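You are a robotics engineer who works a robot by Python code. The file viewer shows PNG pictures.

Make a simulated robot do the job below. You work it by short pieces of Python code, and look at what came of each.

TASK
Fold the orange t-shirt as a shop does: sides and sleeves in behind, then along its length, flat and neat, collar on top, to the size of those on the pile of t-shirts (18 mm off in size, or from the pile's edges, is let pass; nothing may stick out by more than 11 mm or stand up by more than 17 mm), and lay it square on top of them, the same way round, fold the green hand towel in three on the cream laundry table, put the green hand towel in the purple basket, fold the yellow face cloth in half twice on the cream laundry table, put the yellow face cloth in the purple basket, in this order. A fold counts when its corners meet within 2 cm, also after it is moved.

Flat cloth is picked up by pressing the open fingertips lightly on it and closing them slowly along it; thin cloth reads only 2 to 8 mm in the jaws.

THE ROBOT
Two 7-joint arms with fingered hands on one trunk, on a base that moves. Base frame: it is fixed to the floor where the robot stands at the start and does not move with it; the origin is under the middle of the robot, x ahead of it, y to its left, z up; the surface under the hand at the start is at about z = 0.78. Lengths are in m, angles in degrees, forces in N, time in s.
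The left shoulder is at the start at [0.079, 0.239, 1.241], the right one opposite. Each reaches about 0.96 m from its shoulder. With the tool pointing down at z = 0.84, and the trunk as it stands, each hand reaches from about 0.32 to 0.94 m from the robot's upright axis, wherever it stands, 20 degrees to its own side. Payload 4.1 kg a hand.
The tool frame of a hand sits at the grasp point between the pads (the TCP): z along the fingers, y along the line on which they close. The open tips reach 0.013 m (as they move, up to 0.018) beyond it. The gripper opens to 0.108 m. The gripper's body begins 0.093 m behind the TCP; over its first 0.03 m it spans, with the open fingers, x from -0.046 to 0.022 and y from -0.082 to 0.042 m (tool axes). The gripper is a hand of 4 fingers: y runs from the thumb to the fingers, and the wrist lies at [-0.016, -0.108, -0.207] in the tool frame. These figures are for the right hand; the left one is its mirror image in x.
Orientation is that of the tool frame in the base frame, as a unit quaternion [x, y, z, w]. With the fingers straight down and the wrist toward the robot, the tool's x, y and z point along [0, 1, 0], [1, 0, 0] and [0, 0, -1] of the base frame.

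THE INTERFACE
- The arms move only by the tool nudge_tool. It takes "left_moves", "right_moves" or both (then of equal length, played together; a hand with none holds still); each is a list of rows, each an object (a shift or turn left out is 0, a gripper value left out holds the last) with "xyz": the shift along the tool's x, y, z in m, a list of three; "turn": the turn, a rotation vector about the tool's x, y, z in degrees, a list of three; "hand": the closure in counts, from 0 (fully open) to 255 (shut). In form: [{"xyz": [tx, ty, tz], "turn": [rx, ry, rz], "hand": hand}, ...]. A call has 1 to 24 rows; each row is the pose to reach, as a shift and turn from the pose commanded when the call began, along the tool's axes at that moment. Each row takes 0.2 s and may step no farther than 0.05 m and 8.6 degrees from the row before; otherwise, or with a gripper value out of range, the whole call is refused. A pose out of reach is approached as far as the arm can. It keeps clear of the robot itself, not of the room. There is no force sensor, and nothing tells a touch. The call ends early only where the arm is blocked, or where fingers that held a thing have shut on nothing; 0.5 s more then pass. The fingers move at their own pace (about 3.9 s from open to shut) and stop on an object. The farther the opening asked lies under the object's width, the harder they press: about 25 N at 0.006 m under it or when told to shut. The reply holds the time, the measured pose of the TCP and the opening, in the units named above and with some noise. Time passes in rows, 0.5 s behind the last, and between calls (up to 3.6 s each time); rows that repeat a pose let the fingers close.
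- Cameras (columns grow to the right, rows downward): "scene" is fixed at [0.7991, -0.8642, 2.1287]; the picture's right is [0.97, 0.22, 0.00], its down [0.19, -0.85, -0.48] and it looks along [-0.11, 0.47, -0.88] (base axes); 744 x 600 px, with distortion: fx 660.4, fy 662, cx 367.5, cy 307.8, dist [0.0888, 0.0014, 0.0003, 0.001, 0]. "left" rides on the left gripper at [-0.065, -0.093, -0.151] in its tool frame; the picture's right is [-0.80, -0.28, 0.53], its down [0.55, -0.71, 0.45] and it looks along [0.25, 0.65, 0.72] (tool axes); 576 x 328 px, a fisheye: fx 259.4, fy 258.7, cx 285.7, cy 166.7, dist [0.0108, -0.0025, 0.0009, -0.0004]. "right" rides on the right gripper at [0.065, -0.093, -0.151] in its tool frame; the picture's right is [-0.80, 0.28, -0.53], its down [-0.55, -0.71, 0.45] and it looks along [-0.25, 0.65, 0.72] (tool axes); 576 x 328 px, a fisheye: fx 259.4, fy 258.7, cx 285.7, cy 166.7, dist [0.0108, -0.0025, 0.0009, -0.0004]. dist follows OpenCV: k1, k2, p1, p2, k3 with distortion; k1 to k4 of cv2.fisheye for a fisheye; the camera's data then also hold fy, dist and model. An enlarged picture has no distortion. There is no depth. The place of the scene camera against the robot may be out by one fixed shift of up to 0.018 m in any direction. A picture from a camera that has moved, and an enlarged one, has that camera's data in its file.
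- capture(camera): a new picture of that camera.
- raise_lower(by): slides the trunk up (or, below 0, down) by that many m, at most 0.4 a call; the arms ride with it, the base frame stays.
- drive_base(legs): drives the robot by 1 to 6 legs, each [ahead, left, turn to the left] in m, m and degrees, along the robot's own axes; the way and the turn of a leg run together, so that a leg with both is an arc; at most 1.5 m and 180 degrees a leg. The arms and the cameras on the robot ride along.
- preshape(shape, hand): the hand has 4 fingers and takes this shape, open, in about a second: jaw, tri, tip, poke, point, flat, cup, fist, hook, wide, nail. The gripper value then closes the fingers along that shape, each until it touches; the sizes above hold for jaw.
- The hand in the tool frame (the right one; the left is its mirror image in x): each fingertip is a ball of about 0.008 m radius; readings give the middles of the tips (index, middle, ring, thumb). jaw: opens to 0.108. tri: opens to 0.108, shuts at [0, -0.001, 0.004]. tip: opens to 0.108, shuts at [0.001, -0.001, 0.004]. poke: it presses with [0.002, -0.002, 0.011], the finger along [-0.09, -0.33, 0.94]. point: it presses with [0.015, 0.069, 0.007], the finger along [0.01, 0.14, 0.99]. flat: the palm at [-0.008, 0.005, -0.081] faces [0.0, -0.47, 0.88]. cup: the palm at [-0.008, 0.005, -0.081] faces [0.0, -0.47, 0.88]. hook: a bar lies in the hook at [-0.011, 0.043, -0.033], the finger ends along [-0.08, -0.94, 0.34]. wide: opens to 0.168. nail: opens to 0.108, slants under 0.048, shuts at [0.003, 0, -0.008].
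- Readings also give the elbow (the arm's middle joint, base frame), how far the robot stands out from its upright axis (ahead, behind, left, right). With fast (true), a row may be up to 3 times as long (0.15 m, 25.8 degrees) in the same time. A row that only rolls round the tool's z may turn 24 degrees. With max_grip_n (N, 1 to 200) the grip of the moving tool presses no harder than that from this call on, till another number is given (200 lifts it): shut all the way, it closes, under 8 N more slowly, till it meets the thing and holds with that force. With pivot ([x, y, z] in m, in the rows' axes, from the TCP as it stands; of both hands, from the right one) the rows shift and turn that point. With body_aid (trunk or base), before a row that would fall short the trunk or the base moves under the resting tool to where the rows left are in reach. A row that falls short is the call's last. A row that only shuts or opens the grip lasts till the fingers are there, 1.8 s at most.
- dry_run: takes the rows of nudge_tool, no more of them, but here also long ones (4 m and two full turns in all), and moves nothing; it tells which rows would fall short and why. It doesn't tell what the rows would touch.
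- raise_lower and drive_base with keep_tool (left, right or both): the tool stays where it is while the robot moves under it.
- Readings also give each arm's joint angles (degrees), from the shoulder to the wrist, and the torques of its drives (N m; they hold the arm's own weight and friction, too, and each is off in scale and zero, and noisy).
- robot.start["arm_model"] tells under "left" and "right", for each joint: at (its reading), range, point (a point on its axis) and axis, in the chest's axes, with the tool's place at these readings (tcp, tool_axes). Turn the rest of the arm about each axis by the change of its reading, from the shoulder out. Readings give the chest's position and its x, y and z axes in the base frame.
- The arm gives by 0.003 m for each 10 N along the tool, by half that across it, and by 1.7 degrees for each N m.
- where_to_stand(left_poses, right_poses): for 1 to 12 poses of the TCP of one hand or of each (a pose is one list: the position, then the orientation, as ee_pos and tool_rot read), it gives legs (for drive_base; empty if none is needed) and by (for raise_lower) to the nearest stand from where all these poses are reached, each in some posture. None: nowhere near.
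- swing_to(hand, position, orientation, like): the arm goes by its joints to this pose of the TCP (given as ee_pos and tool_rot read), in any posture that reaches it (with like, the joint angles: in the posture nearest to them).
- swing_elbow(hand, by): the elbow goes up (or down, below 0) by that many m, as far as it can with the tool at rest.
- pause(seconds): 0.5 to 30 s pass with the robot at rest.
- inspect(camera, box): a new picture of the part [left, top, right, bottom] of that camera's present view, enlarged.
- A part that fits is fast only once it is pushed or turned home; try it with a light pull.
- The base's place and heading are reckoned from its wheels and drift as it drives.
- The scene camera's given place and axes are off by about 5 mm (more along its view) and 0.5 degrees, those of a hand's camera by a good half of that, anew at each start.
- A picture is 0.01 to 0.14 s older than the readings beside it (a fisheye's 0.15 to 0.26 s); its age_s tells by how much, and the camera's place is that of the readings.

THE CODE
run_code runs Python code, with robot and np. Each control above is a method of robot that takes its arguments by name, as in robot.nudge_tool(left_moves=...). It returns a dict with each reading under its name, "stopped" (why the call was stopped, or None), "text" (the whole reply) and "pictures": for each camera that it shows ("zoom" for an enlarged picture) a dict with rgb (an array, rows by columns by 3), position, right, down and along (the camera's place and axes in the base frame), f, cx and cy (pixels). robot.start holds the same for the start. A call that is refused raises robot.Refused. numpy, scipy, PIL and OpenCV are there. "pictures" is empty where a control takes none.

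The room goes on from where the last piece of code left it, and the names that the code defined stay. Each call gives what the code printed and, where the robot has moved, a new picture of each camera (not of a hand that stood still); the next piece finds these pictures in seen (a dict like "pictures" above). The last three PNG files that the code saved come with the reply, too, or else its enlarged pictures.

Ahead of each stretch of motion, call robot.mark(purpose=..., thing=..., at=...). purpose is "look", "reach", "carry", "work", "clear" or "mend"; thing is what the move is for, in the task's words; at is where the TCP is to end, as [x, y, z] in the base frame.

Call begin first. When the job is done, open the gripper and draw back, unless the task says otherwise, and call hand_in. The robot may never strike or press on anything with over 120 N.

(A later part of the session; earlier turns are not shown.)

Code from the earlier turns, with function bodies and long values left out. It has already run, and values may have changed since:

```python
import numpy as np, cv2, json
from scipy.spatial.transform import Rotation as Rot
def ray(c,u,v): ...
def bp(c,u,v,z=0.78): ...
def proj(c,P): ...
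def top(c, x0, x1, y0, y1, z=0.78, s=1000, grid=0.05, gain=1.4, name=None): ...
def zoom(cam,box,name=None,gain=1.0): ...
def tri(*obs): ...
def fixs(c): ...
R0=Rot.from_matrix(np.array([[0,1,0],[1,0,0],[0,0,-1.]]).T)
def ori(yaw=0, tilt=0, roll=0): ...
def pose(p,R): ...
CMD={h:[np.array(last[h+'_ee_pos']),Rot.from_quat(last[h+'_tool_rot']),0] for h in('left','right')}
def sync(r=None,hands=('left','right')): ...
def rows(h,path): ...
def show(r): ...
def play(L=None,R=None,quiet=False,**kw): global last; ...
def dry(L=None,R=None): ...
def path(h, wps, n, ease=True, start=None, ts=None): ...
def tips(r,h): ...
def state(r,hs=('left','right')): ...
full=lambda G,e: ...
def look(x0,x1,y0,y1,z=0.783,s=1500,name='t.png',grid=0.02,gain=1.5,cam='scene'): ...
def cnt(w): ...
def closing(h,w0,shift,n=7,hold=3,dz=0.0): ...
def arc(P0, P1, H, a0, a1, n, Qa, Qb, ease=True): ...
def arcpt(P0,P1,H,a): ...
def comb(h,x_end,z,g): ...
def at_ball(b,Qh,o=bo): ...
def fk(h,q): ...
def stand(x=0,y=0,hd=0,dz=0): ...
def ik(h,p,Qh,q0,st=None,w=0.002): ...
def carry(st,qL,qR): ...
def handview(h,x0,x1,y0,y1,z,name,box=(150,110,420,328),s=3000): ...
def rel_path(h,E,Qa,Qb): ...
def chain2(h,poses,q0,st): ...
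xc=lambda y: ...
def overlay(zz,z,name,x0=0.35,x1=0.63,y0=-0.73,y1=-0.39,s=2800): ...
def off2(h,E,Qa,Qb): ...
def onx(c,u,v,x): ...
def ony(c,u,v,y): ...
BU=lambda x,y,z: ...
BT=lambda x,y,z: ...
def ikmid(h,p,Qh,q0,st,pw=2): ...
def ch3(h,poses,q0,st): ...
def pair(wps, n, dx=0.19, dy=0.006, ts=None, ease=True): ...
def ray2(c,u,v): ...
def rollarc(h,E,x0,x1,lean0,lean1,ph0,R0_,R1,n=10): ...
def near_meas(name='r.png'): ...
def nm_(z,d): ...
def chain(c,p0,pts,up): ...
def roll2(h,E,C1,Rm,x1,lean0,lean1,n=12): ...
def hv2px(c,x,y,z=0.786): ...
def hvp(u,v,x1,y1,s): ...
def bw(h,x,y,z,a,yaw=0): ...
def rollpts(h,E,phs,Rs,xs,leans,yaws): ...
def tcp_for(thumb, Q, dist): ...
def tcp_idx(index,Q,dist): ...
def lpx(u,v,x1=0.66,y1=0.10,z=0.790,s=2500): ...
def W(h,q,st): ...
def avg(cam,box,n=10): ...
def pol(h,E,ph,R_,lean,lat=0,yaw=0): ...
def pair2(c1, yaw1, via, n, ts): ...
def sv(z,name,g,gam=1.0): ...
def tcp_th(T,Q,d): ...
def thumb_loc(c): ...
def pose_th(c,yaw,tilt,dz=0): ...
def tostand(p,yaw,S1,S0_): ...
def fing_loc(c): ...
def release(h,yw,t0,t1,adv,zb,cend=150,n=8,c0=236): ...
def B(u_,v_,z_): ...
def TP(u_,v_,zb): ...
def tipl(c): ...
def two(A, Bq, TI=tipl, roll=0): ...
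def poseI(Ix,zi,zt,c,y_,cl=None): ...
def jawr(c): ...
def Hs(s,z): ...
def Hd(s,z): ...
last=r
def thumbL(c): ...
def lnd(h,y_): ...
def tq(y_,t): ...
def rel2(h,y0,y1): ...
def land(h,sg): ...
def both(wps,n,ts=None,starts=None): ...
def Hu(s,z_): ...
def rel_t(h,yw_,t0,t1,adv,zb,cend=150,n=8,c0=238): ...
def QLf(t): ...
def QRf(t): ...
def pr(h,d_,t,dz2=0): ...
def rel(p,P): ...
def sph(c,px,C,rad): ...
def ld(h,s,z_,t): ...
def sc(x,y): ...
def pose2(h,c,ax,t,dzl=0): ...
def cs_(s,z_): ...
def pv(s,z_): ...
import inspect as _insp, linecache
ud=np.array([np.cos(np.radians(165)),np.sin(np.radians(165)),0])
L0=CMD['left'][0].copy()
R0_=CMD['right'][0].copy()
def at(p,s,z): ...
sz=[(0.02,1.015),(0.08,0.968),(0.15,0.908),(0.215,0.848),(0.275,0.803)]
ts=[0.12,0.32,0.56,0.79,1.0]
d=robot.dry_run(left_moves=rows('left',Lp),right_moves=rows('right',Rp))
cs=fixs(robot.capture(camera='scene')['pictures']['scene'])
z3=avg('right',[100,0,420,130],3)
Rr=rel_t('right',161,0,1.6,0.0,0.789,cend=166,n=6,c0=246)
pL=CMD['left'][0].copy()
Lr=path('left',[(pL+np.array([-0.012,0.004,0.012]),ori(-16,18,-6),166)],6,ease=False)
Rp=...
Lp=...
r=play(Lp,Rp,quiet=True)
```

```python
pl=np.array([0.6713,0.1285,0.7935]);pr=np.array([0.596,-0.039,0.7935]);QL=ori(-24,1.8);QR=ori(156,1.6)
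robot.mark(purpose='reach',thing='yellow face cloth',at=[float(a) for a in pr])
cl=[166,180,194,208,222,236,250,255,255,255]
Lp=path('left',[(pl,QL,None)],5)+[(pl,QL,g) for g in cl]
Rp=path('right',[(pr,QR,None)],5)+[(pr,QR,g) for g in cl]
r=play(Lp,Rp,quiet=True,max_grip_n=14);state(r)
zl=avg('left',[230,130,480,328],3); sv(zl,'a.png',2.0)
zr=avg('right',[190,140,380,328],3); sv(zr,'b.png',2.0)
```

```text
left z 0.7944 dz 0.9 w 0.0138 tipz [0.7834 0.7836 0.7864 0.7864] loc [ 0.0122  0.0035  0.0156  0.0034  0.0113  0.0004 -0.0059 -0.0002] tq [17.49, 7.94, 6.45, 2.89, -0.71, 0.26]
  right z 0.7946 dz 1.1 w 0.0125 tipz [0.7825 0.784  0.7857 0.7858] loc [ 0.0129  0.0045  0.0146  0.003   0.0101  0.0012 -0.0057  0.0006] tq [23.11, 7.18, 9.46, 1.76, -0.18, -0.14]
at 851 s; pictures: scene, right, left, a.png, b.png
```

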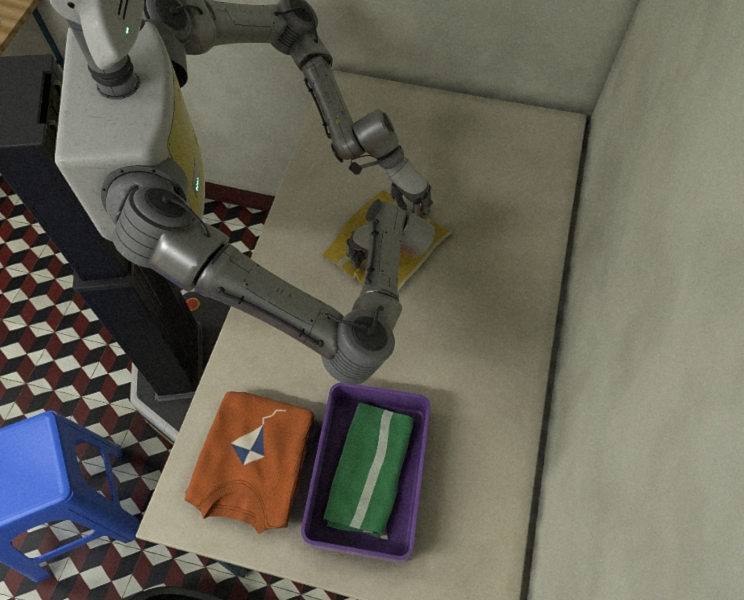

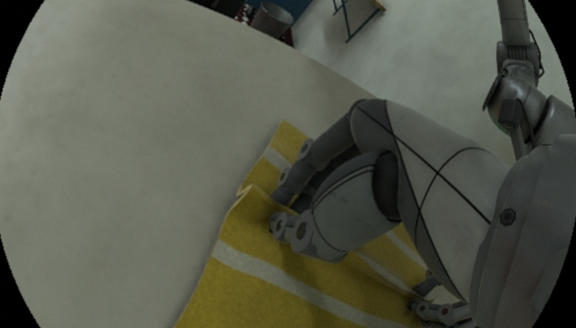

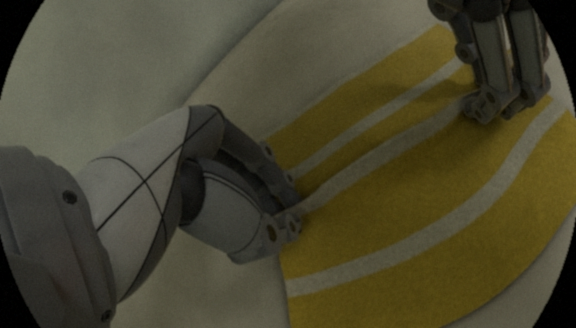

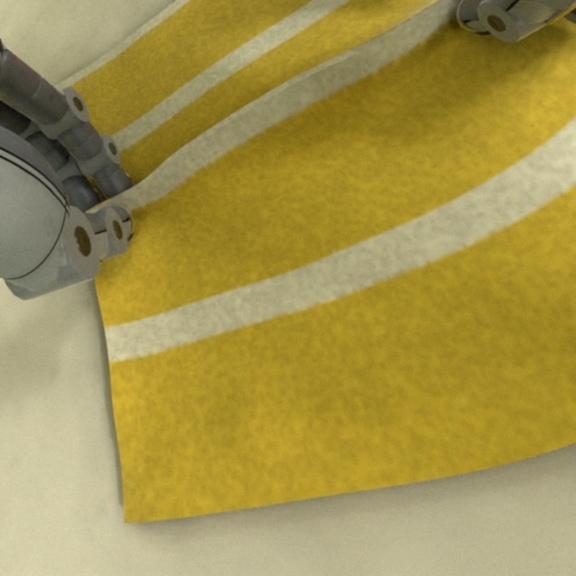

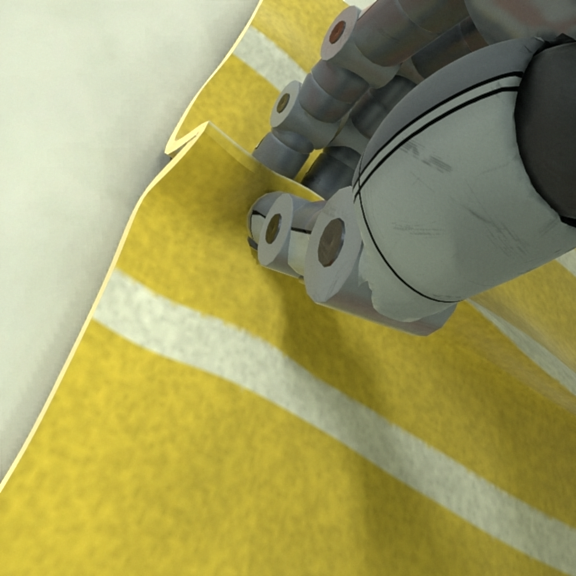

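```python
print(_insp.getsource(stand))
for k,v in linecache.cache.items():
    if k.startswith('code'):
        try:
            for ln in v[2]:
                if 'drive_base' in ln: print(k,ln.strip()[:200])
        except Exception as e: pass
def mkst(x,y,h,dz=0): return (np.array([x+0.003,y,1.24+dz]),Rot.from_euler('z',h,degrees=True).as_matrix())
for bx,by,bh in [(-0.10,-0.05,0),(-0.14,-0.02,0)]:
    s2=mkst(bx,by,bh);print('base',bx,by,bh)
    q=np.array(last['right_joint angles'])
    for p,Q in [((0.333,0.0,0.928),ori(88,0)),((0.331,-0.165,0.804),ori(88,25)),((0.30,-0.15,0.86),ori(45,25)),((0.27,-0.12,0.79),ori(0,55)),((0.322,-0.12,0.785),ori(0,55)),((0.35,-0.12,0.86),ori(0,40)),((0.42,-0.12,0.895),ori(0,15)),((0.50,-0.12,0.85),ori(0,-20)),((0.53,-0.12,0.803),ori(0,-38))]:
        q,e,el=ikmid('right',p,Q,q,s2);print('  R',np.round(q),round(e,3),el.round(3))
    q=np.array(last['left_joint angles'])
    for p,Q in [((0.516,0.0,0.928),ori(-92,0)),((0.514,-0.165,0.804),ori(-92,-25)),((0.53,-0.07,0.80),ori(-92,30)),((0.53,-0.07,0.80),ori(-60,30))]:
        q,e,el=ikmid('left',p,Q,q,s2);print('  L',np.round(q),round(e,3),el.round(3))
```

```text
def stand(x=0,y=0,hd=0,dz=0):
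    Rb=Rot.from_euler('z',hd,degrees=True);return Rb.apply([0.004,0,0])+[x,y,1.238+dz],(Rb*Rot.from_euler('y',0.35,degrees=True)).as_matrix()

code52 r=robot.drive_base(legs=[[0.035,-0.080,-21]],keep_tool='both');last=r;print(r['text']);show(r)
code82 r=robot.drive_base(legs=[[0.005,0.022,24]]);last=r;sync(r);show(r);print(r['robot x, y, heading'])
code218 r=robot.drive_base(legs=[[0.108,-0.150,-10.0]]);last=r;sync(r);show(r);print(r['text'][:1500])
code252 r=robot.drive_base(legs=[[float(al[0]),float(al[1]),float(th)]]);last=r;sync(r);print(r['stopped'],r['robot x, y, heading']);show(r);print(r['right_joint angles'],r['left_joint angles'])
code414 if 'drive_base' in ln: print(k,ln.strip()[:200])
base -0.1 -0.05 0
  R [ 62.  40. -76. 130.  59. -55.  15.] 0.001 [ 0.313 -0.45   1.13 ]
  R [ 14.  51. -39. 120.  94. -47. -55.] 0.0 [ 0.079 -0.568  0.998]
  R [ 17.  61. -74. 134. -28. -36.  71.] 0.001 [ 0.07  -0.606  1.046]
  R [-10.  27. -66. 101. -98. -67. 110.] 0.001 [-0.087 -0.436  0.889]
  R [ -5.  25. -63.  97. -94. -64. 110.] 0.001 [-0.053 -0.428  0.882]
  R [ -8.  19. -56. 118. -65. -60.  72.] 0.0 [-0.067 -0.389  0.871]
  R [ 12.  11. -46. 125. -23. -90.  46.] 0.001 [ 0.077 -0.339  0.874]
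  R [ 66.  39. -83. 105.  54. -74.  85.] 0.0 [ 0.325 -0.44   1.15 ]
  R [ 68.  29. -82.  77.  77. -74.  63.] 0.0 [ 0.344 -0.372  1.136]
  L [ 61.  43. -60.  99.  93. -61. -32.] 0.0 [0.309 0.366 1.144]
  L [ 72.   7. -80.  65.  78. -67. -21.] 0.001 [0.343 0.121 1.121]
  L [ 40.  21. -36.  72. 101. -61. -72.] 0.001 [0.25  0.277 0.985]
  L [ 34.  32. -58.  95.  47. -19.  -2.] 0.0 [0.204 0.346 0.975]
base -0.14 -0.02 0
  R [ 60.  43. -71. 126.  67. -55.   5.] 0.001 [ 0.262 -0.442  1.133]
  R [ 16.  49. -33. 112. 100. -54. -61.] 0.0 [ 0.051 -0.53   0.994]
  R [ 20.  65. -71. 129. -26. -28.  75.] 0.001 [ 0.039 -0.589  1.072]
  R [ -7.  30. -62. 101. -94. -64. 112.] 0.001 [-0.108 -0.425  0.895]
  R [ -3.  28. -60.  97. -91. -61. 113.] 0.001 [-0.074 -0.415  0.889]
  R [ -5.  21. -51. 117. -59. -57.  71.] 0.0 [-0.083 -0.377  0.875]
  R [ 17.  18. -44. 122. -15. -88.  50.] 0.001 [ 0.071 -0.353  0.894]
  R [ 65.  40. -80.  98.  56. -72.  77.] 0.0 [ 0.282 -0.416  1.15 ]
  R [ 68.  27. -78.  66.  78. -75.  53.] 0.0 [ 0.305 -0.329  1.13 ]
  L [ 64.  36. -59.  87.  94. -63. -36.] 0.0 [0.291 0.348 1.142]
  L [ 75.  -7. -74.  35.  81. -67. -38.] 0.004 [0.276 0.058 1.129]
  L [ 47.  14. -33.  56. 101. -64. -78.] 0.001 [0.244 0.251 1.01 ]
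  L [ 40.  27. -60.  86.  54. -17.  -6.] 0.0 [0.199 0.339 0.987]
at 851 s; pictures: none, as the robot has not moved
```

```python
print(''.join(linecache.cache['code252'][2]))
def leg(x1,y1,h1,r=None):
    x0,y0,h0=(r or last)['robot x, y, heading'];th=h1-h0;t=np.radians(th)
    d=Rot.from_euler('z',-h0,degrees=True).apply([x1-x0,y1-y0,0])[:2]
    if abs(t)<1e-6:return [float(d[0]),float(d[1]),0.0]
    M=np.array([[np.sin(t),-(1-np.cos(t))],[1-np.cos(t),np.sin(t)]])/t
    al=np.linalg.solve(M,d);return [float(al[0]),float(al[1]),float(th)]
print(leg(-0.11,-0.02,0))
# pair centre wanted after the drive (0.4245,0.03), direction -2 -> in today's frame
Rb=Rot.from_euler('z',19.8,degrees=True)
cw=np.array([0.1531,-0.1318,0])+Rb.apply([0.445+0.11,0.03+0.02,0]);cw[2]=0.928;print(cw)
c0=(CMD['left'][0]+CMD['right'][0])/2;d_=CMD['left'][0]-CMD['right'][0];y0=np.degrees(np.arctan2(d_[1],d_[0]));print(c0,y0,np.linalg.norm(d_))
Lp,Rp=pair2(cw,17.8,[(c0+[0.001,0.002,0.05],y0-3),(c0+[0.008,0.02,0.115],y0-18)],16,[0.25,0.6,1.0])
d=robot.dry_run(left_moves=rows('left',Lp),right_moves=rows('right',Rp));print(d['text'])
```

```text
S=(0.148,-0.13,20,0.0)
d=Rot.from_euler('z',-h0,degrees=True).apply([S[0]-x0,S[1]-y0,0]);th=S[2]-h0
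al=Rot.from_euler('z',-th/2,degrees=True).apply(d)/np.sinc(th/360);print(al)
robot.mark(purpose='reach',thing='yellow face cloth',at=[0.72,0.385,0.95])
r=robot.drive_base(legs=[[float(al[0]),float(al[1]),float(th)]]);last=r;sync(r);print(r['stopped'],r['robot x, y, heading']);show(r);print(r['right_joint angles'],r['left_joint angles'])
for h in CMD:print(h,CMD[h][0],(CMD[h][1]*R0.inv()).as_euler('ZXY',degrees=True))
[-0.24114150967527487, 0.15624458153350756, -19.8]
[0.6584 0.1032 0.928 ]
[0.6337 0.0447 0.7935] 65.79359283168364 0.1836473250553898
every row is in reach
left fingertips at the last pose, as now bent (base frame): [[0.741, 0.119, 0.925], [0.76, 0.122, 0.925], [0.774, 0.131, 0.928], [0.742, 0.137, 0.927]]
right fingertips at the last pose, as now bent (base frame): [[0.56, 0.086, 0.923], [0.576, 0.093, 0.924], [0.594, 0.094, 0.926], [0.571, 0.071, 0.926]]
at 851 s; pictures: scene
```

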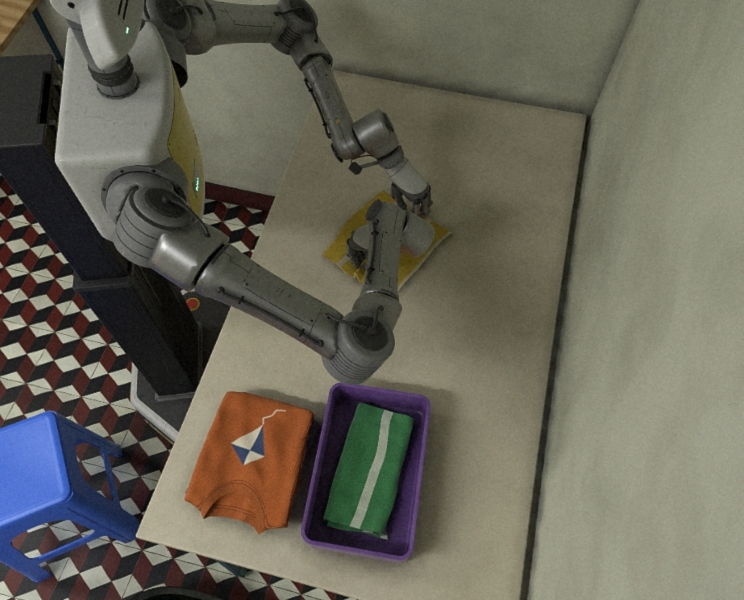

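```python
robot.mark(purpose='work',thing='yellow face cloth',at=[float(a) for a in Rp[-1][0]])
r=play(Lp,Rp,quiet=True);state(r)
zl=avg('left',[230,130,480,328],2); sv(zl,'a.png',2.0)
zr=avg('right',[170,140,380,328],2); sv(zr,'b.png',2.0)
print(r['left_elbow'],r['right_elbow'],r['stands out'])
```

```text
left z 0.9273 dz -0.7 w 0.0138 tipz [0.9163 0.917  0.9197 0.9193] loc [ 0.0122  0.0035  0.014   0.0028  0.0098 -0.0001 -0.0059 -0.0002] tq [26.39, 9.26, 9.27, -0.06, -0.43, 0.83]
  right z 0.9272 dz -0.8 w 0.0061 tipz [0.9159 0.9156 0.9189 0.9171] loc [ 0.0103  0.0036  0.0117  0.0039  0.0065  0.0004 -0.0054  0.002 ] tq [23.94, 5.82, 12.17, 3.19, -0.5, 1.0]
[0.421, 0.397, 1.208] [0.676, -0.367, 1.131] [0.72, 0.29, 0.48, 0.46]
at 855 s; pictures: scene, right, left, a.png, b.png
```

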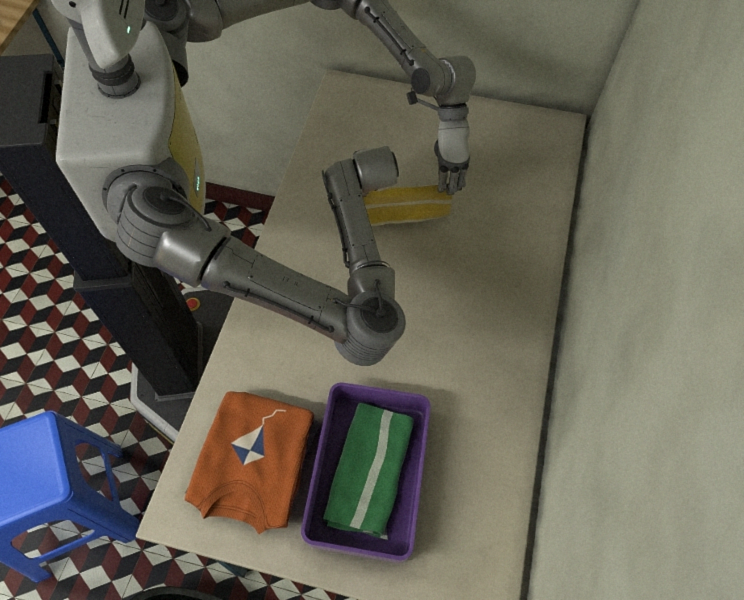

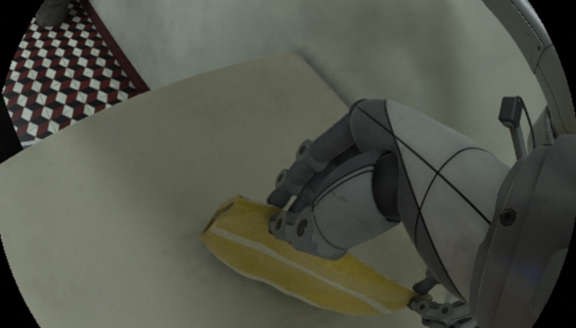

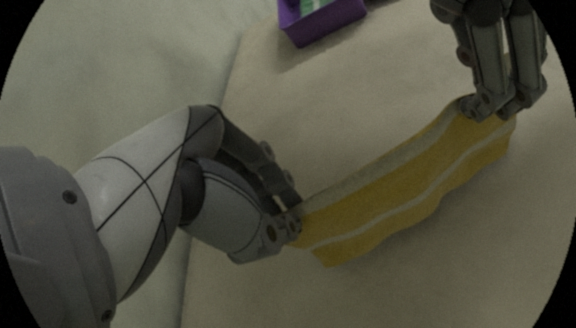

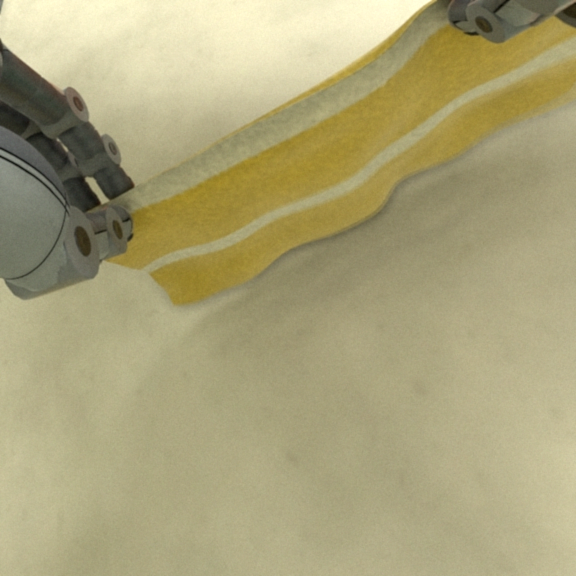

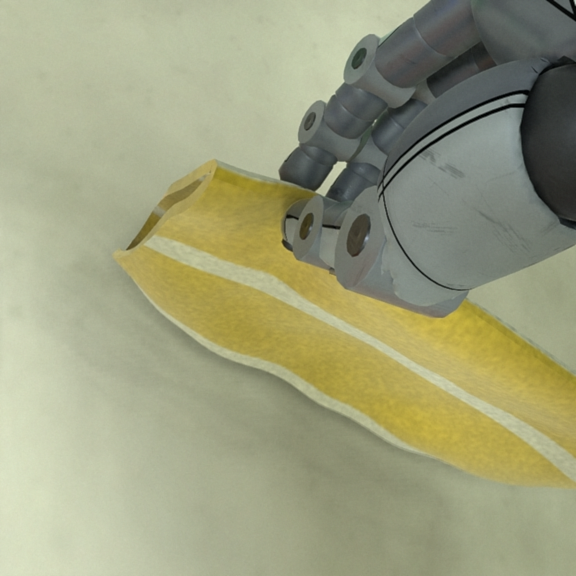

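```python
robot.mark(purpose='work',thing='yellow face cloth',at=[0.353,0.033,0.928])
r=robot.drive_base(legs=[leg(-0.11,-0.02,0)]);last=r
print(r['stopped'],r['robot x, y, heading']);old={h:(CMD[h][0].copy(),CMD[h][1]) for h in CMD};sync(r);state(r)
for h in CMD:print(h,CMD[h][0],(CMD[h][1]*R0.inv()).as_euler('ZXY',degrees=True))
print(r['chest position'],r['left_joint angles'],r['right_joint angles'])
zr=handview('right',0.24,0.62,-0.15,0.25,0.7805,'b.png',box=(60,60,480,328),s=1800)
zl=handview('left',0.24,0.62,-0.25,0.15,0.7805,'a.png',box=(230,0,576,328),s=1800)
```

```text
None [-0.1087, -0.0167, -0.4]
  left z 0.9271 dz 0.0 w 0.0138 tipz [0.9167 0.9168 0.9196 0.9191] loc [ 0.0127  0.0028  0.014   0.0028  0.0098 -0.0001 -0.0059 -0.0002] tq [25.8, 8.44, 9.84, -0.47, -0.37, 0.74]
  right z 0.9269 dz 0.0 w 0.0058 tipz [0.9156 0.9153 0.919  0.9165] loc [ 0.0103  0.0036  0.0117  0.0039  0.0067  0.0001 -0.0058  0.0023] tq [24.83, 4.89, 12.25, 3.12, -0.37, 0.95]
left [0.5403 0.0216 0.9271] [-92.5179   0.1573  -1.9444]
right [0.3576 0.0286 0.9269] [87.4798  0.0328 -1.4889]
[-0.1031, -0.0178, 1.2411] [72.9, 44.4, -74.9, 92.4, 106.9, -49.6, -40.1] [61.6, 40.2, -73.6, 126.2, 62.6, -53.2, 9.9]
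at 858 s; pictures: scene, right, left, b.png, a.png
```

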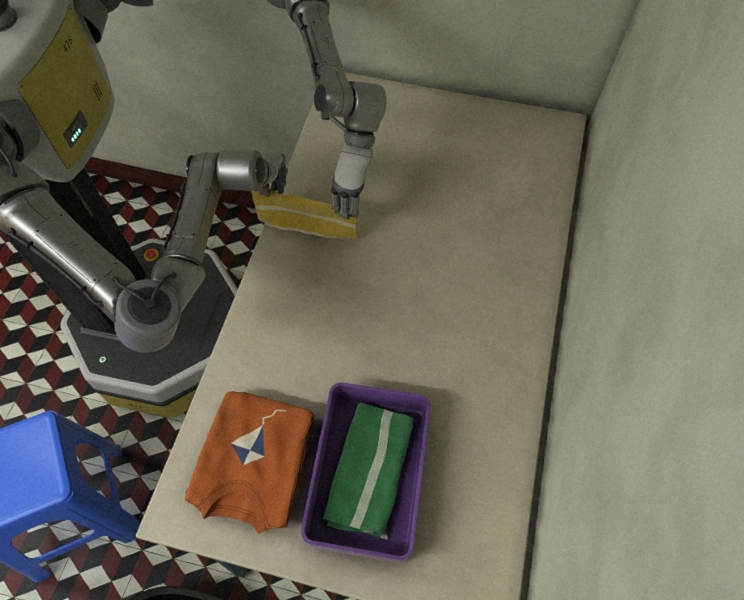

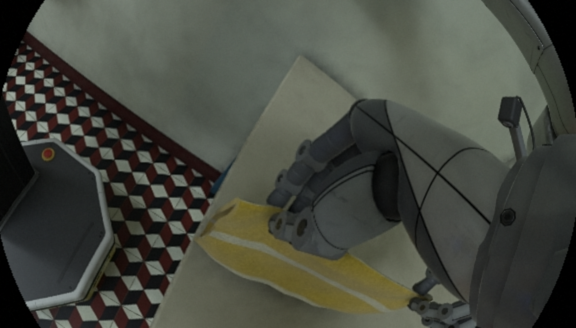

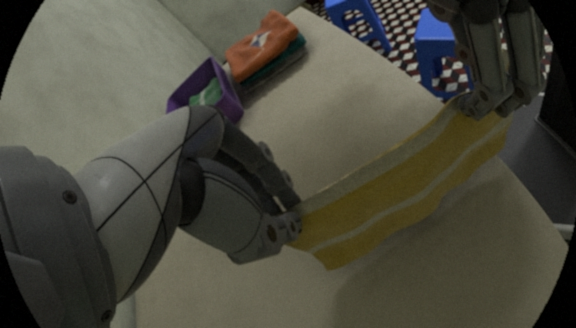

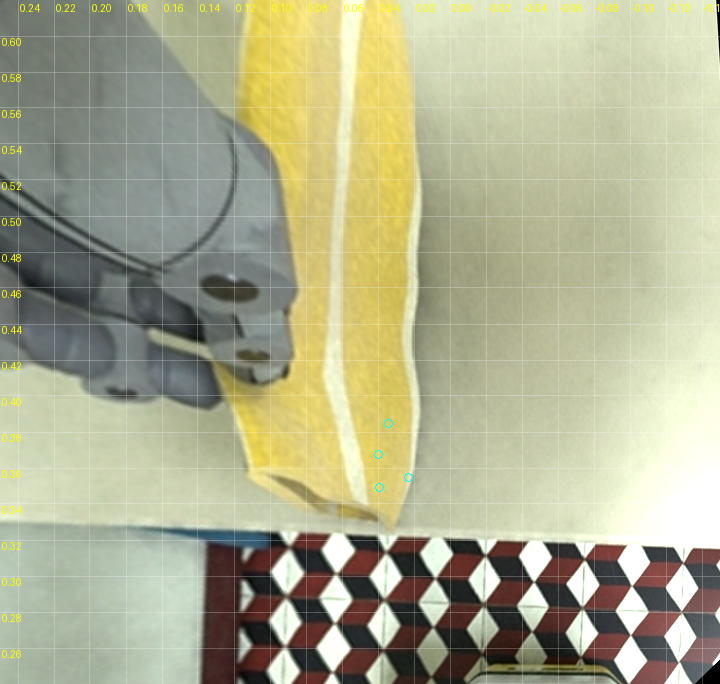

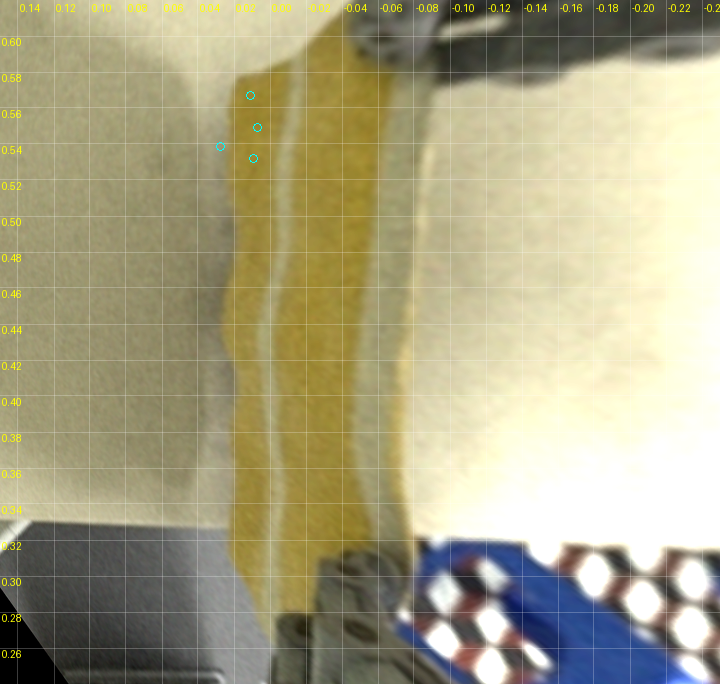

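```python
st=stand(-0.1087,-0.0167,-0.4,0.003)
ks=[k for k,v in linecache.cache.items() if k.startswith('code') and len(v)>2 and any('0.908' in ln and '0.894' in ln for ln in v[2])]
print(ks)
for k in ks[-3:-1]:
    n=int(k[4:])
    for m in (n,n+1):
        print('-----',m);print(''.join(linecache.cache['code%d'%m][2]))
```

```text
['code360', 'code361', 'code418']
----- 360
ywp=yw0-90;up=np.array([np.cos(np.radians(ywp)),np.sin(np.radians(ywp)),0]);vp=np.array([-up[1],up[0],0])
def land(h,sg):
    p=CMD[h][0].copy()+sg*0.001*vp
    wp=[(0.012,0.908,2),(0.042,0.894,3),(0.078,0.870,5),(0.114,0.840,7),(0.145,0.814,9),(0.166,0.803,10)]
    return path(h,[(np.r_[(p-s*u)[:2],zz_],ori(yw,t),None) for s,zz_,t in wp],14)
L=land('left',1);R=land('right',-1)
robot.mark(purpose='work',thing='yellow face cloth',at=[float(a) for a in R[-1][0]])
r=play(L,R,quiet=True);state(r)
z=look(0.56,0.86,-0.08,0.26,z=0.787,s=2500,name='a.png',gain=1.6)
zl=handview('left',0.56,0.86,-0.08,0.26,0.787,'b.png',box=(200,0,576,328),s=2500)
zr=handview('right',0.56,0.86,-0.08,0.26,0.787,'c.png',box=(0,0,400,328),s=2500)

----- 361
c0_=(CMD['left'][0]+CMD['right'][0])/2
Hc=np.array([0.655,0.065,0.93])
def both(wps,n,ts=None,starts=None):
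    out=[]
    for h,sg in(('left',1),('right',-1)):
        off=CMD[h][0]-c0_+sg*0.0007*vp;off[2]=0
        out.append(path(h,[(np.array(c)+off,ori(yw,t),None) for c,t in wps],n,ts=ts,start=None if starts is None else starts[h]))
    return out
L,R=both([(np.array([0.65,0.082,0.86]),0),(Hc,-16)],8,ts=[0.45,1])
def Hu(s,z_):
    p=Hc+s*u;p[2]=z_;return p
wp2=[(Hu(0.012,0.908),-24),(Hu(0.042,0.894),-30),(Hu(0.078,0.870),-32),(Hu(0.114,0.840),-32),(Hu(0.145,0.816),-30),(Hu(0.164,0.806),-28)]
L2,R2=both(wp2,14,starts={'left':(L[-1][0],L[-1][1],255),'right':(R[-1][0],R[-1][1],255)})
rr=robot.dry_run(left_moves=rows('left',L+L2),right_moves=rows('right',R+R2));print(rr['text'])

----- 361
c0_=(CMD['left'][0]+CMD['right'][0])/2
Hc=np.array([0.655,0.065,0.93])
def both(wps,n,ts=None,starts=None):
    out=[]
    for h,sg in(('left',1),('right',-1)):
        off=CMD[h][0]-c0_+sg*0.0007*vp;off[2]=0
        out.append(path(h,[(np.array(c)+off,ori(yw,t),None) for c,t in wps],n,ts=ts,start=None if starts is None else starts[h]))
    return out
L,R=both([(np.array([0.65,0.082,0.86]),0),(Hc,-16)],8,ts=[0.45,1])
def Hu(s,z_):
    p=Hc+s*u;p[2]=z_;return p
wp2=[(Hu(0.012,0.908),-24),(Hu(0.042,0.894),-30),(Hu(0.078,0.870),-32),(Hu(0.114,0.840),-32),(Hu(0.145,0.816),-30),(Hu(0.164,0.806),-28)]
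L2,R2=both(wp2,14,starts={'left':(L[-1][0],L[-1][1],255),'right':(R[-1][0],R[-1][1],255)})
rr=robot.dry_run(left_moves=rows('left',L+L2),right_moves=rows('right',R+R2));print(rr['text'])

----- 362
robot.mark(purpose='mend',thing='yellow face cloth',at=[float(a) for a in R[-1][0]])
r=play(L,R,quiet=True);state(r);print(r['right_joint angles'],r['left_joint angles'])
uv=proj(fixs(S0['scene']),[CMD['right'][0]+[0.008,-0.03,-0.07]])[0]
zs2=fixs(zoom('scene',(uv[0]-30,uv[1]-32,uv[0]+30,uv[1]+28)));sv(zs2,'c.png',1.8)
at 858 s; pictures: none, as the robot has not moved
```

```python
A=-2.2;uE=np.array([np.cos(np.radians(A)),np.sin(np.radians(A)),0]);vE=np.array([-uE[1],uE[0],0])
edge0=np.array([0.320,-0.09,0])
def uv_(p): d=np.asarray(p,float)[:2]-edge0[:2];return np.array([d@uE[:2],d@vE[:2]])
def PE(a,b,z): p=edge0+a*uE+b*vE;p[2]=z;return p
print(uv_(CMD['right'][0]),uv_(CMD['left'][0]))
bR=uv_(CMD['right'][0])[1];bL=uv_(CMD['left'][0])[1];b0=(bR+bL)/2
wp=[(0.0,0.925,6),(0.012,0.908,12),(0.042,0.894,18),(0.078,0.870,22),(0.114,0.840,25),(0.145,0.815,25),(0.165,0.805,24)]
ts=[0.2,0.31,0.44,0.6,0.76,0.9,1.0]
Rp=path('right',[(PE(0.003+(0.004 if i==0 else 0),b0-s,z),ori(87.8,t),None) for i,(s,z,t) in enumerate(wp)],19,ts=ts)
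Lp=path('left',[(PE(0.003+0.1845+(0.004 if i==0 else 0),b0-s,z),ori(-92.2,-t),None) for i,(s,z,t) in enumerate(wp)],19,ts=ts)
d=robot.dry_run(left_moves=rows('left',Lp),right_moves=rows('right',Rp));print(d['text'])
if 'every row' in d['text']:
    robot.mark(purpose='work',thing='yellow face cloth',at=[float(a) for a in Rp[-1][0]])
    r=play(Lp,Rp,quiet=True);state(r)
    z=look(0.26,0.58,-0.21,0.03,z=0.787,s=2500,name='a.png',gain=1.6)
    zl=handview('left',0.26,0.58,-0.21,0.03,0.787,'b.png',box=(200,100,576,328),s=2500)
    zr=handview('right',0.26,0.58,-0.21,0.03,0.787,'c.png',box=(150,60,400,328),s=2500)
```

```text
[0.033 0.12 ] [0.2159 0.12  ]
every row is in reach
left fingertips at the last pose, as now bent (base frame): [[0.497, -0.153, 0.798], [0.515, -0.155, 0.797], [0.532, -0.153, 0.802], [0.503, -0.138, 0.808]]
right fingertips at the last pose, as now bent (base frame): [[0.312, -0.123, 0.806], [0.331, -0.123, 0.806], [0.348, -0.13, 0.807], [0.319, -0.139, 0.801]]
  left z 0.8054 dz 0.4 w 0.008 tipz [0.7895 0.7883 0.7943 0.7989] loc [ 0.0109  0.0038  0.0126  0.0043  0.007   0.0002 -0.0062  0.0011] tq [26.18, 6.45, 7.23, -1.39, -0.8, 0.41]
  right z 0.8052 dz 0.2 w 0.0058 tipz [0.7981 0.7984 0.7998 0.7946] loc [ 0.0103  0.0036  0.0117  0.0039  0.0067  0.0001 -0.0048  0.0007] tq [18.12, 10.41, 9.93, 4.43, 0.18, 0.33]
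at 864 s; pictures: scene, right, left, a.png, b.png, c.png
```

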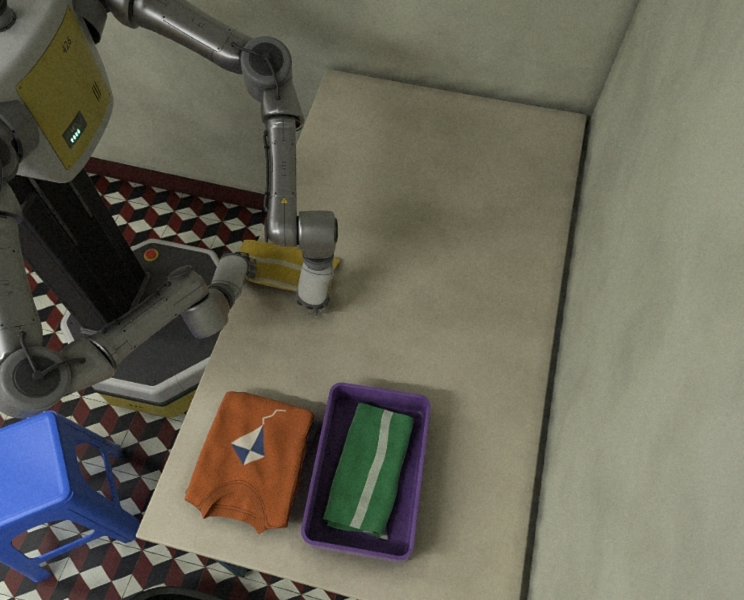

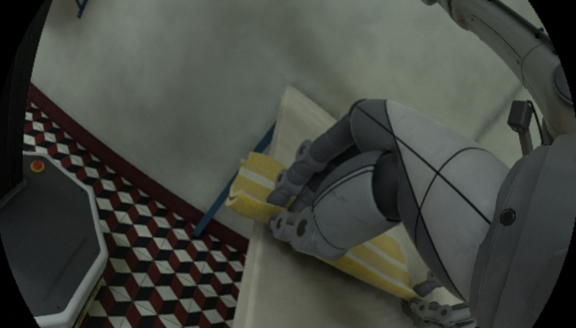

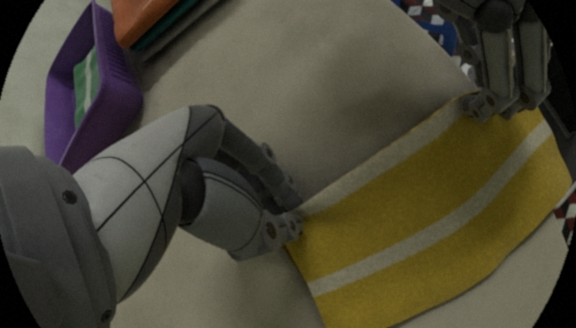

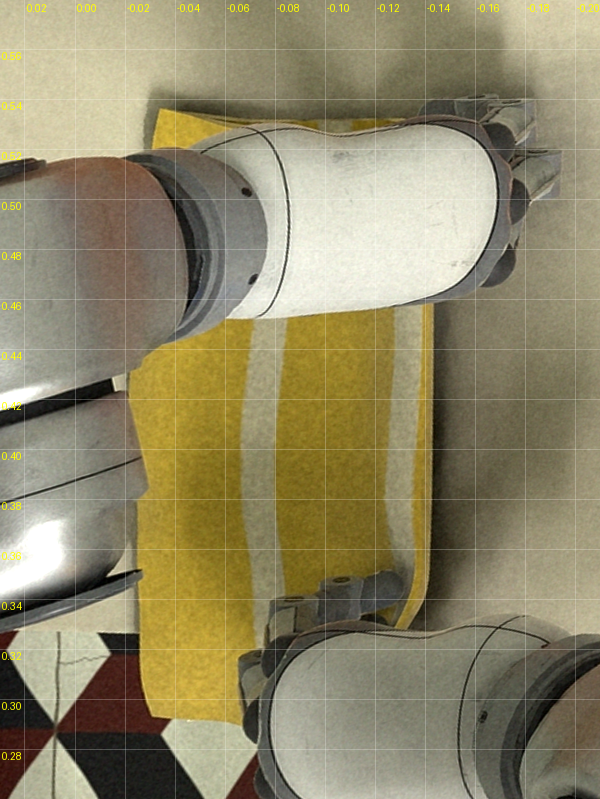

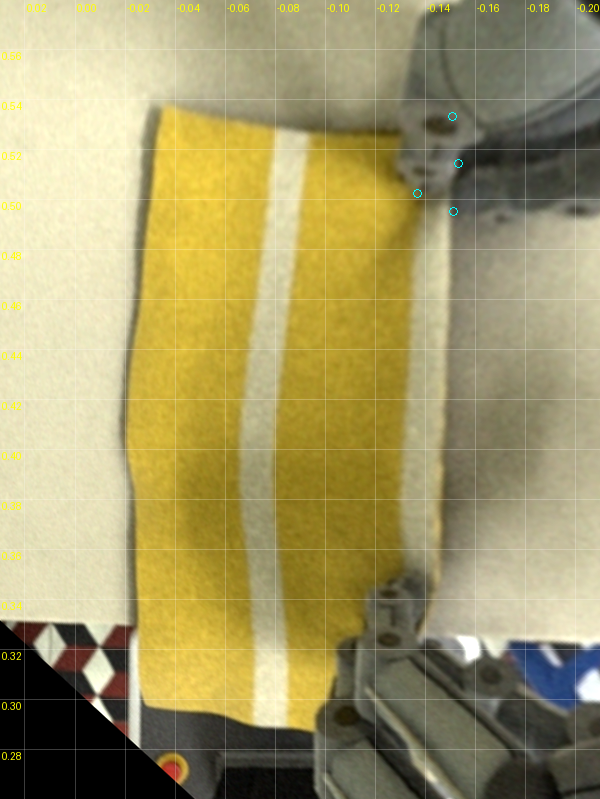

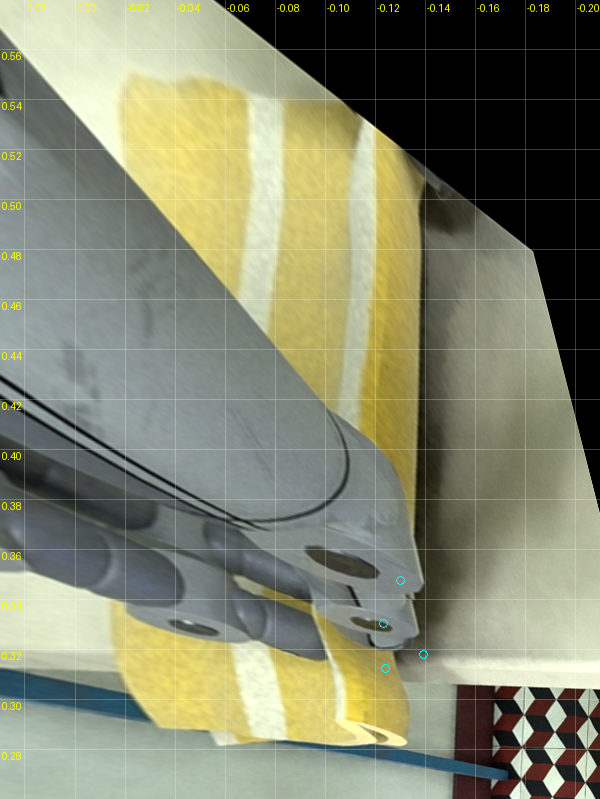

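```python
rc=robot.capture(camera='right')['pictures']['right']
zr=avg('right',[215,140,305,230],8); sv(zr,'a.png',1.7)
uv=proj(cs,[[0.30,-0.07,0.787]])[0]
zs=fixs(avg('scene',[uv[0]-30,uv[1]-28,uv[0]+30,uv[1]+28],8)); sv(zs,'b.png',1.6)
zl=avg('left',[280,220,440,328],8); sv(zl,'c.png',1.8)
```

```text
at 864 s; pictures: a.png, b.png, c.png
```

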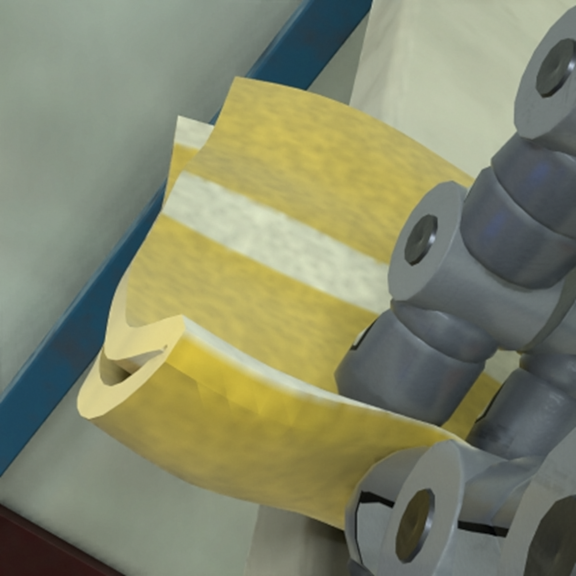

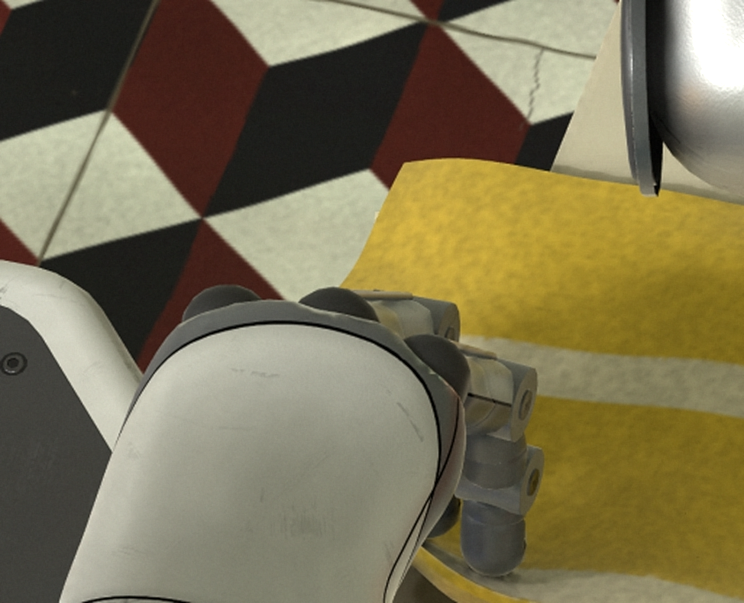

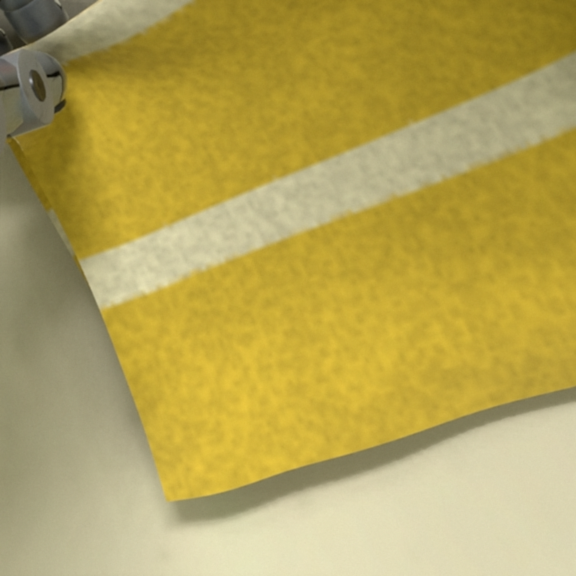

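```python
print('near top',tri((zr,236,77),(zs,403,163)))
print('near bottom',tri((zr,178,117),(zs,375,213)))
for z_ in (0.772,0.778,0.784): print(z_,bp(zr,236,77,z_+0.0033),bp(zr,178,117,z_), bp(zs,403,163,z_+0.0033),bp(zs,375,213,z_))
print('far top corner',bp(zl,170,500,0.787),'top stripe',bp(zl,105,308,0.787),bp(zl,80,260,0.787),'bottom stripe',bp(zl,75,255,0.784),bp(zl,50,211,0.784))
uv=proj(cs,[[0.53,-0.05,0.787]])[0]
zs2=fixs(avg('scene',[uv[0]-22,uv[1]-20,uv[0]+22,uv[1]+20],8)); sv(zs2,'b.png',1.6)
```

```text
near top (array([ 0.2911, -0.0284,  0.7834]), array([0.0012, 0.0012]))
near bottom (array([ 0.286 , -0.0378,  0.7754]), array([0.0014, 0.0014]))
0.772 [ 0.2932 -0.0098  0.7753] [ 0.2861 -0.0296  0.772 ] [ 0.2892 -0.0241  0.7753] [ 0.286  -0.0367  0.772 ]
0.778 [ 0.2911 -0.0223  0.7813] [ 0.2845 -0.0409  0.778 ] [ 0.2915 -0.0279  0.7813] [ 0.2883 -0.0404  0.778 ]
0.784 [ 0.2891 -0.0349  0.7873] [ 0.2828 -0.0523  0.784 ] [ 0.2937 -0.0316  0.7873] [ 0.2906 -0.0441  0.784 ]
far top corner [ 0.5367 -0.0354  0.787 ] top stripe [ 0.5266 -0.0801  0.787 ] [ 0.5261 -0.0934  0.787 ] bottom stripe [ 0.528  -0.0948  0.784 ] [ 0.5281 -0.1079  0.784 ]
at 864 s; pictures: b.png
```

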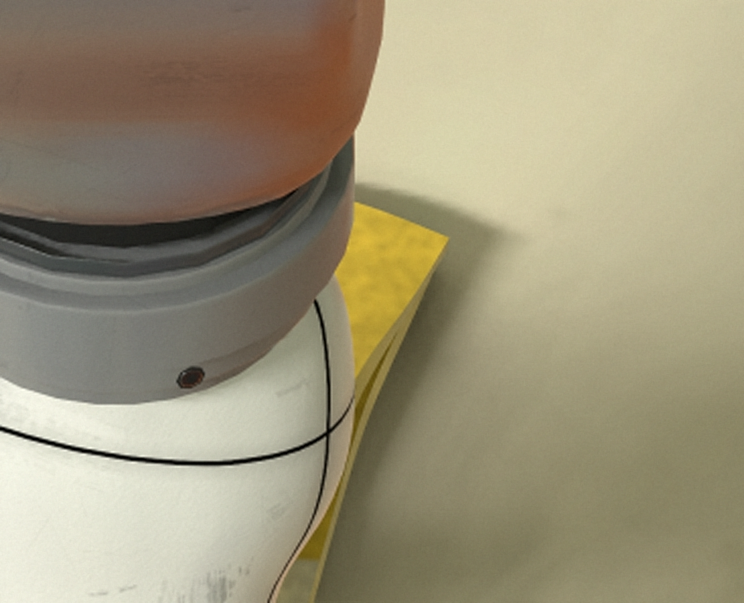

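```python
L=rel_t('left',-92.2,-24,-3,0.004,0.794);R=release('right',87.8,24,3,0.004,0.794)
for P,yw_ in((L,-92.2),(R,87.8)):
    p,Q,_=P[-1];P+=[(p+[0,0,0.004]-0.003*vE,Q,150),(p+[0,0,0.02]-0.004*vE,Q,150)]
print(R[-1][0],L[-1][0])
R2=path('right',[(PE(-0.03,-0.02,0.86),ori(60,15),130),(PE(-0.06,-0.005,0.845),ori(25,38),105),(PE(-0.062,0.002,0.805),ori(A,60),90)],17,start=list(R[-1]))
L2=path('left',[(L[-1][0]+[0.005,0.05,0.04],ori(-92.2,3),None),(PE(0.208,0.125,0.86),ori(-92.2,6),None)],17,start=list(L[-1]))
d=robot.dry_run(left_moves=rows('left',L+L2[:14]),right_moves=rows('right',R+R2[:14]));print(d['text'])
d=robot.dry_run(right_moves=rows('right',[R[-1]]+R2+[(PE(-0.011,0.002,0.789),ori(A,62),90)]));print(d['text'])
q=np.array(last['right_joint angles'])
for p,Q,_ in R[-1:]+R2[1::3]:
    q,e,el=ikmid('right',p,Q,q,st);print('  R',np.round(q),round(e,3),el.round(3))
```

```text
[ 0.3203 -0.1594  0.8245] [ 0.5021 -0.1669  0.8231]
WARN step right 0.01218235834512926 9.18318587529999
every row is in reach
left fingertips at the last pose, as now bent (base frame): [[0.516, -0.017, 0.859], [0.535, -0.02, 0.859], [0.553, -0.014, 0.863], [0.524, 0.0, 0.86]]
right fingertips at the last pose, as now bent (base frame): [[0.266, -0.077, 0.832], [0.27, -0.096, 0.833], [0.267, -0.113, 0.83], [0.255, -0.086, 0.821]]
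every row is in reach
right fingertips at the last pose, as now bent (base frame): [[0.318, -0.079, 0.797], [0.317, -0.098, 0.798], [0.311, -0.114, 0.794], [0.307, -0.085, 0.784]]
  R [ 31.  59. -58. 130.  70. -50. -23.] 0.001 [ 0.138 -0.558  1.075]
  R [ 29.  60. -59. 133.  61. -46. -12.] 0.001 [ 0.128 -0.562  1.073]
  R [ 50.  67. -98. 134.   4. -24.  52.] 0.001 [ 0.18  -0.568  1.158]
  R [ 22.  60. -80. 136. -23. -39.  65.] 0.001 [ 0.084 -0.567  1.048]
  R [-10.  40. -60. 127. -59. -38.  75.] 0.001 [-0.098 -0.483  0.935]
  R [-10.  33. -66. 112. -91. -57. 101.] 0.0 [-0.098 -0.442  0.908]
  R [  -9.   26.  -67.   99. -102.  -72.  112.] 0.001 [-0.095 -0.394  0.886]
at 864 s; pictures: scene
```

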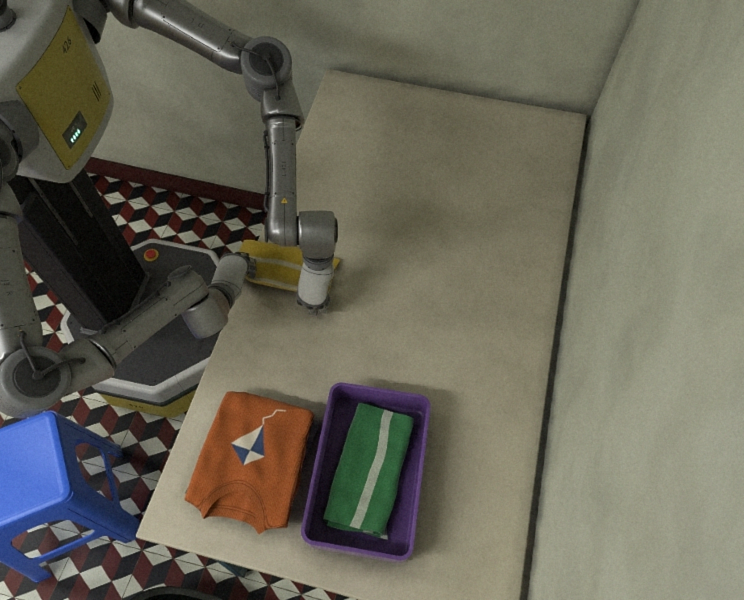

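```python
robot.mark(purpose='clear',thing='yellow face cloth',at=[float(a) for a in R[-1][0]])
r=play(L,R,quiet=True)
R2=path('right',[(PE(-0.03,-0.02,0.86),ori(60,15),130),(PE(-0.06,-0.005,0.845),ori(25,38),105),(PE(-0.062,0.002,0.805),ori(A,60),90)],20)
L2=path('left',[(CMD['left'][0]+[0.005,0.05,0.04],ori(-92.2,3),None),(PE(0.215,0.125,0.865),ori(-92.2,6),None)],20)
robot.mark(purpose='reach',thing='yellow face cloth',at=[float(a) for a in R2[-1][0]])
r=play(L2,R2,quiet=True);state(r);print(r['right_joint angles'],r['left_joint angles'])
z=look(0.26,0.58,-0.21,0.03,z=0.787,s=2500,name='a.png',gain=1.6)
zl=handview('left',0.26,0.58,-0.21,0.03,0.787,'b.png',box=(200,40,520,300),s=2500)
zr=avg('right',[220,150,400,328],5); sv(zr,'c.png',1.7)
```

```text
left z 0.8655 dz 0.5 w 0.0426 tipz [0.8562 0.8562 0.8601 0.8519] loc [ 0.0302  0.0044  0.0304  0.0044  0.0317  0.0007 -0.0317  0.0024] tq [25.94, 7.94, 9.09, 0.64, -0.24, 0.64]
  right z 0.8051 dz 0.1 w 0.0704 tipz [0.8314 0.8315 0.8343 0.759 ] loc [ 0.0423  0.0046  0.042   0.004   0.0429 -0.0001 -0.0422  0.003 ] tq [-2.57, -0.75, -0.44, 8.12, -0.05, -0.97]
[-25.0, 16.4, -46.9, 100.4, -121.9, -51.4, 120.7] [65.1, 41.7, -71.9, 87.4, 106.9, -47.6, -48.3]
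at 872 s; pictures: scene, right, left, a.png, b.png, c.png
```

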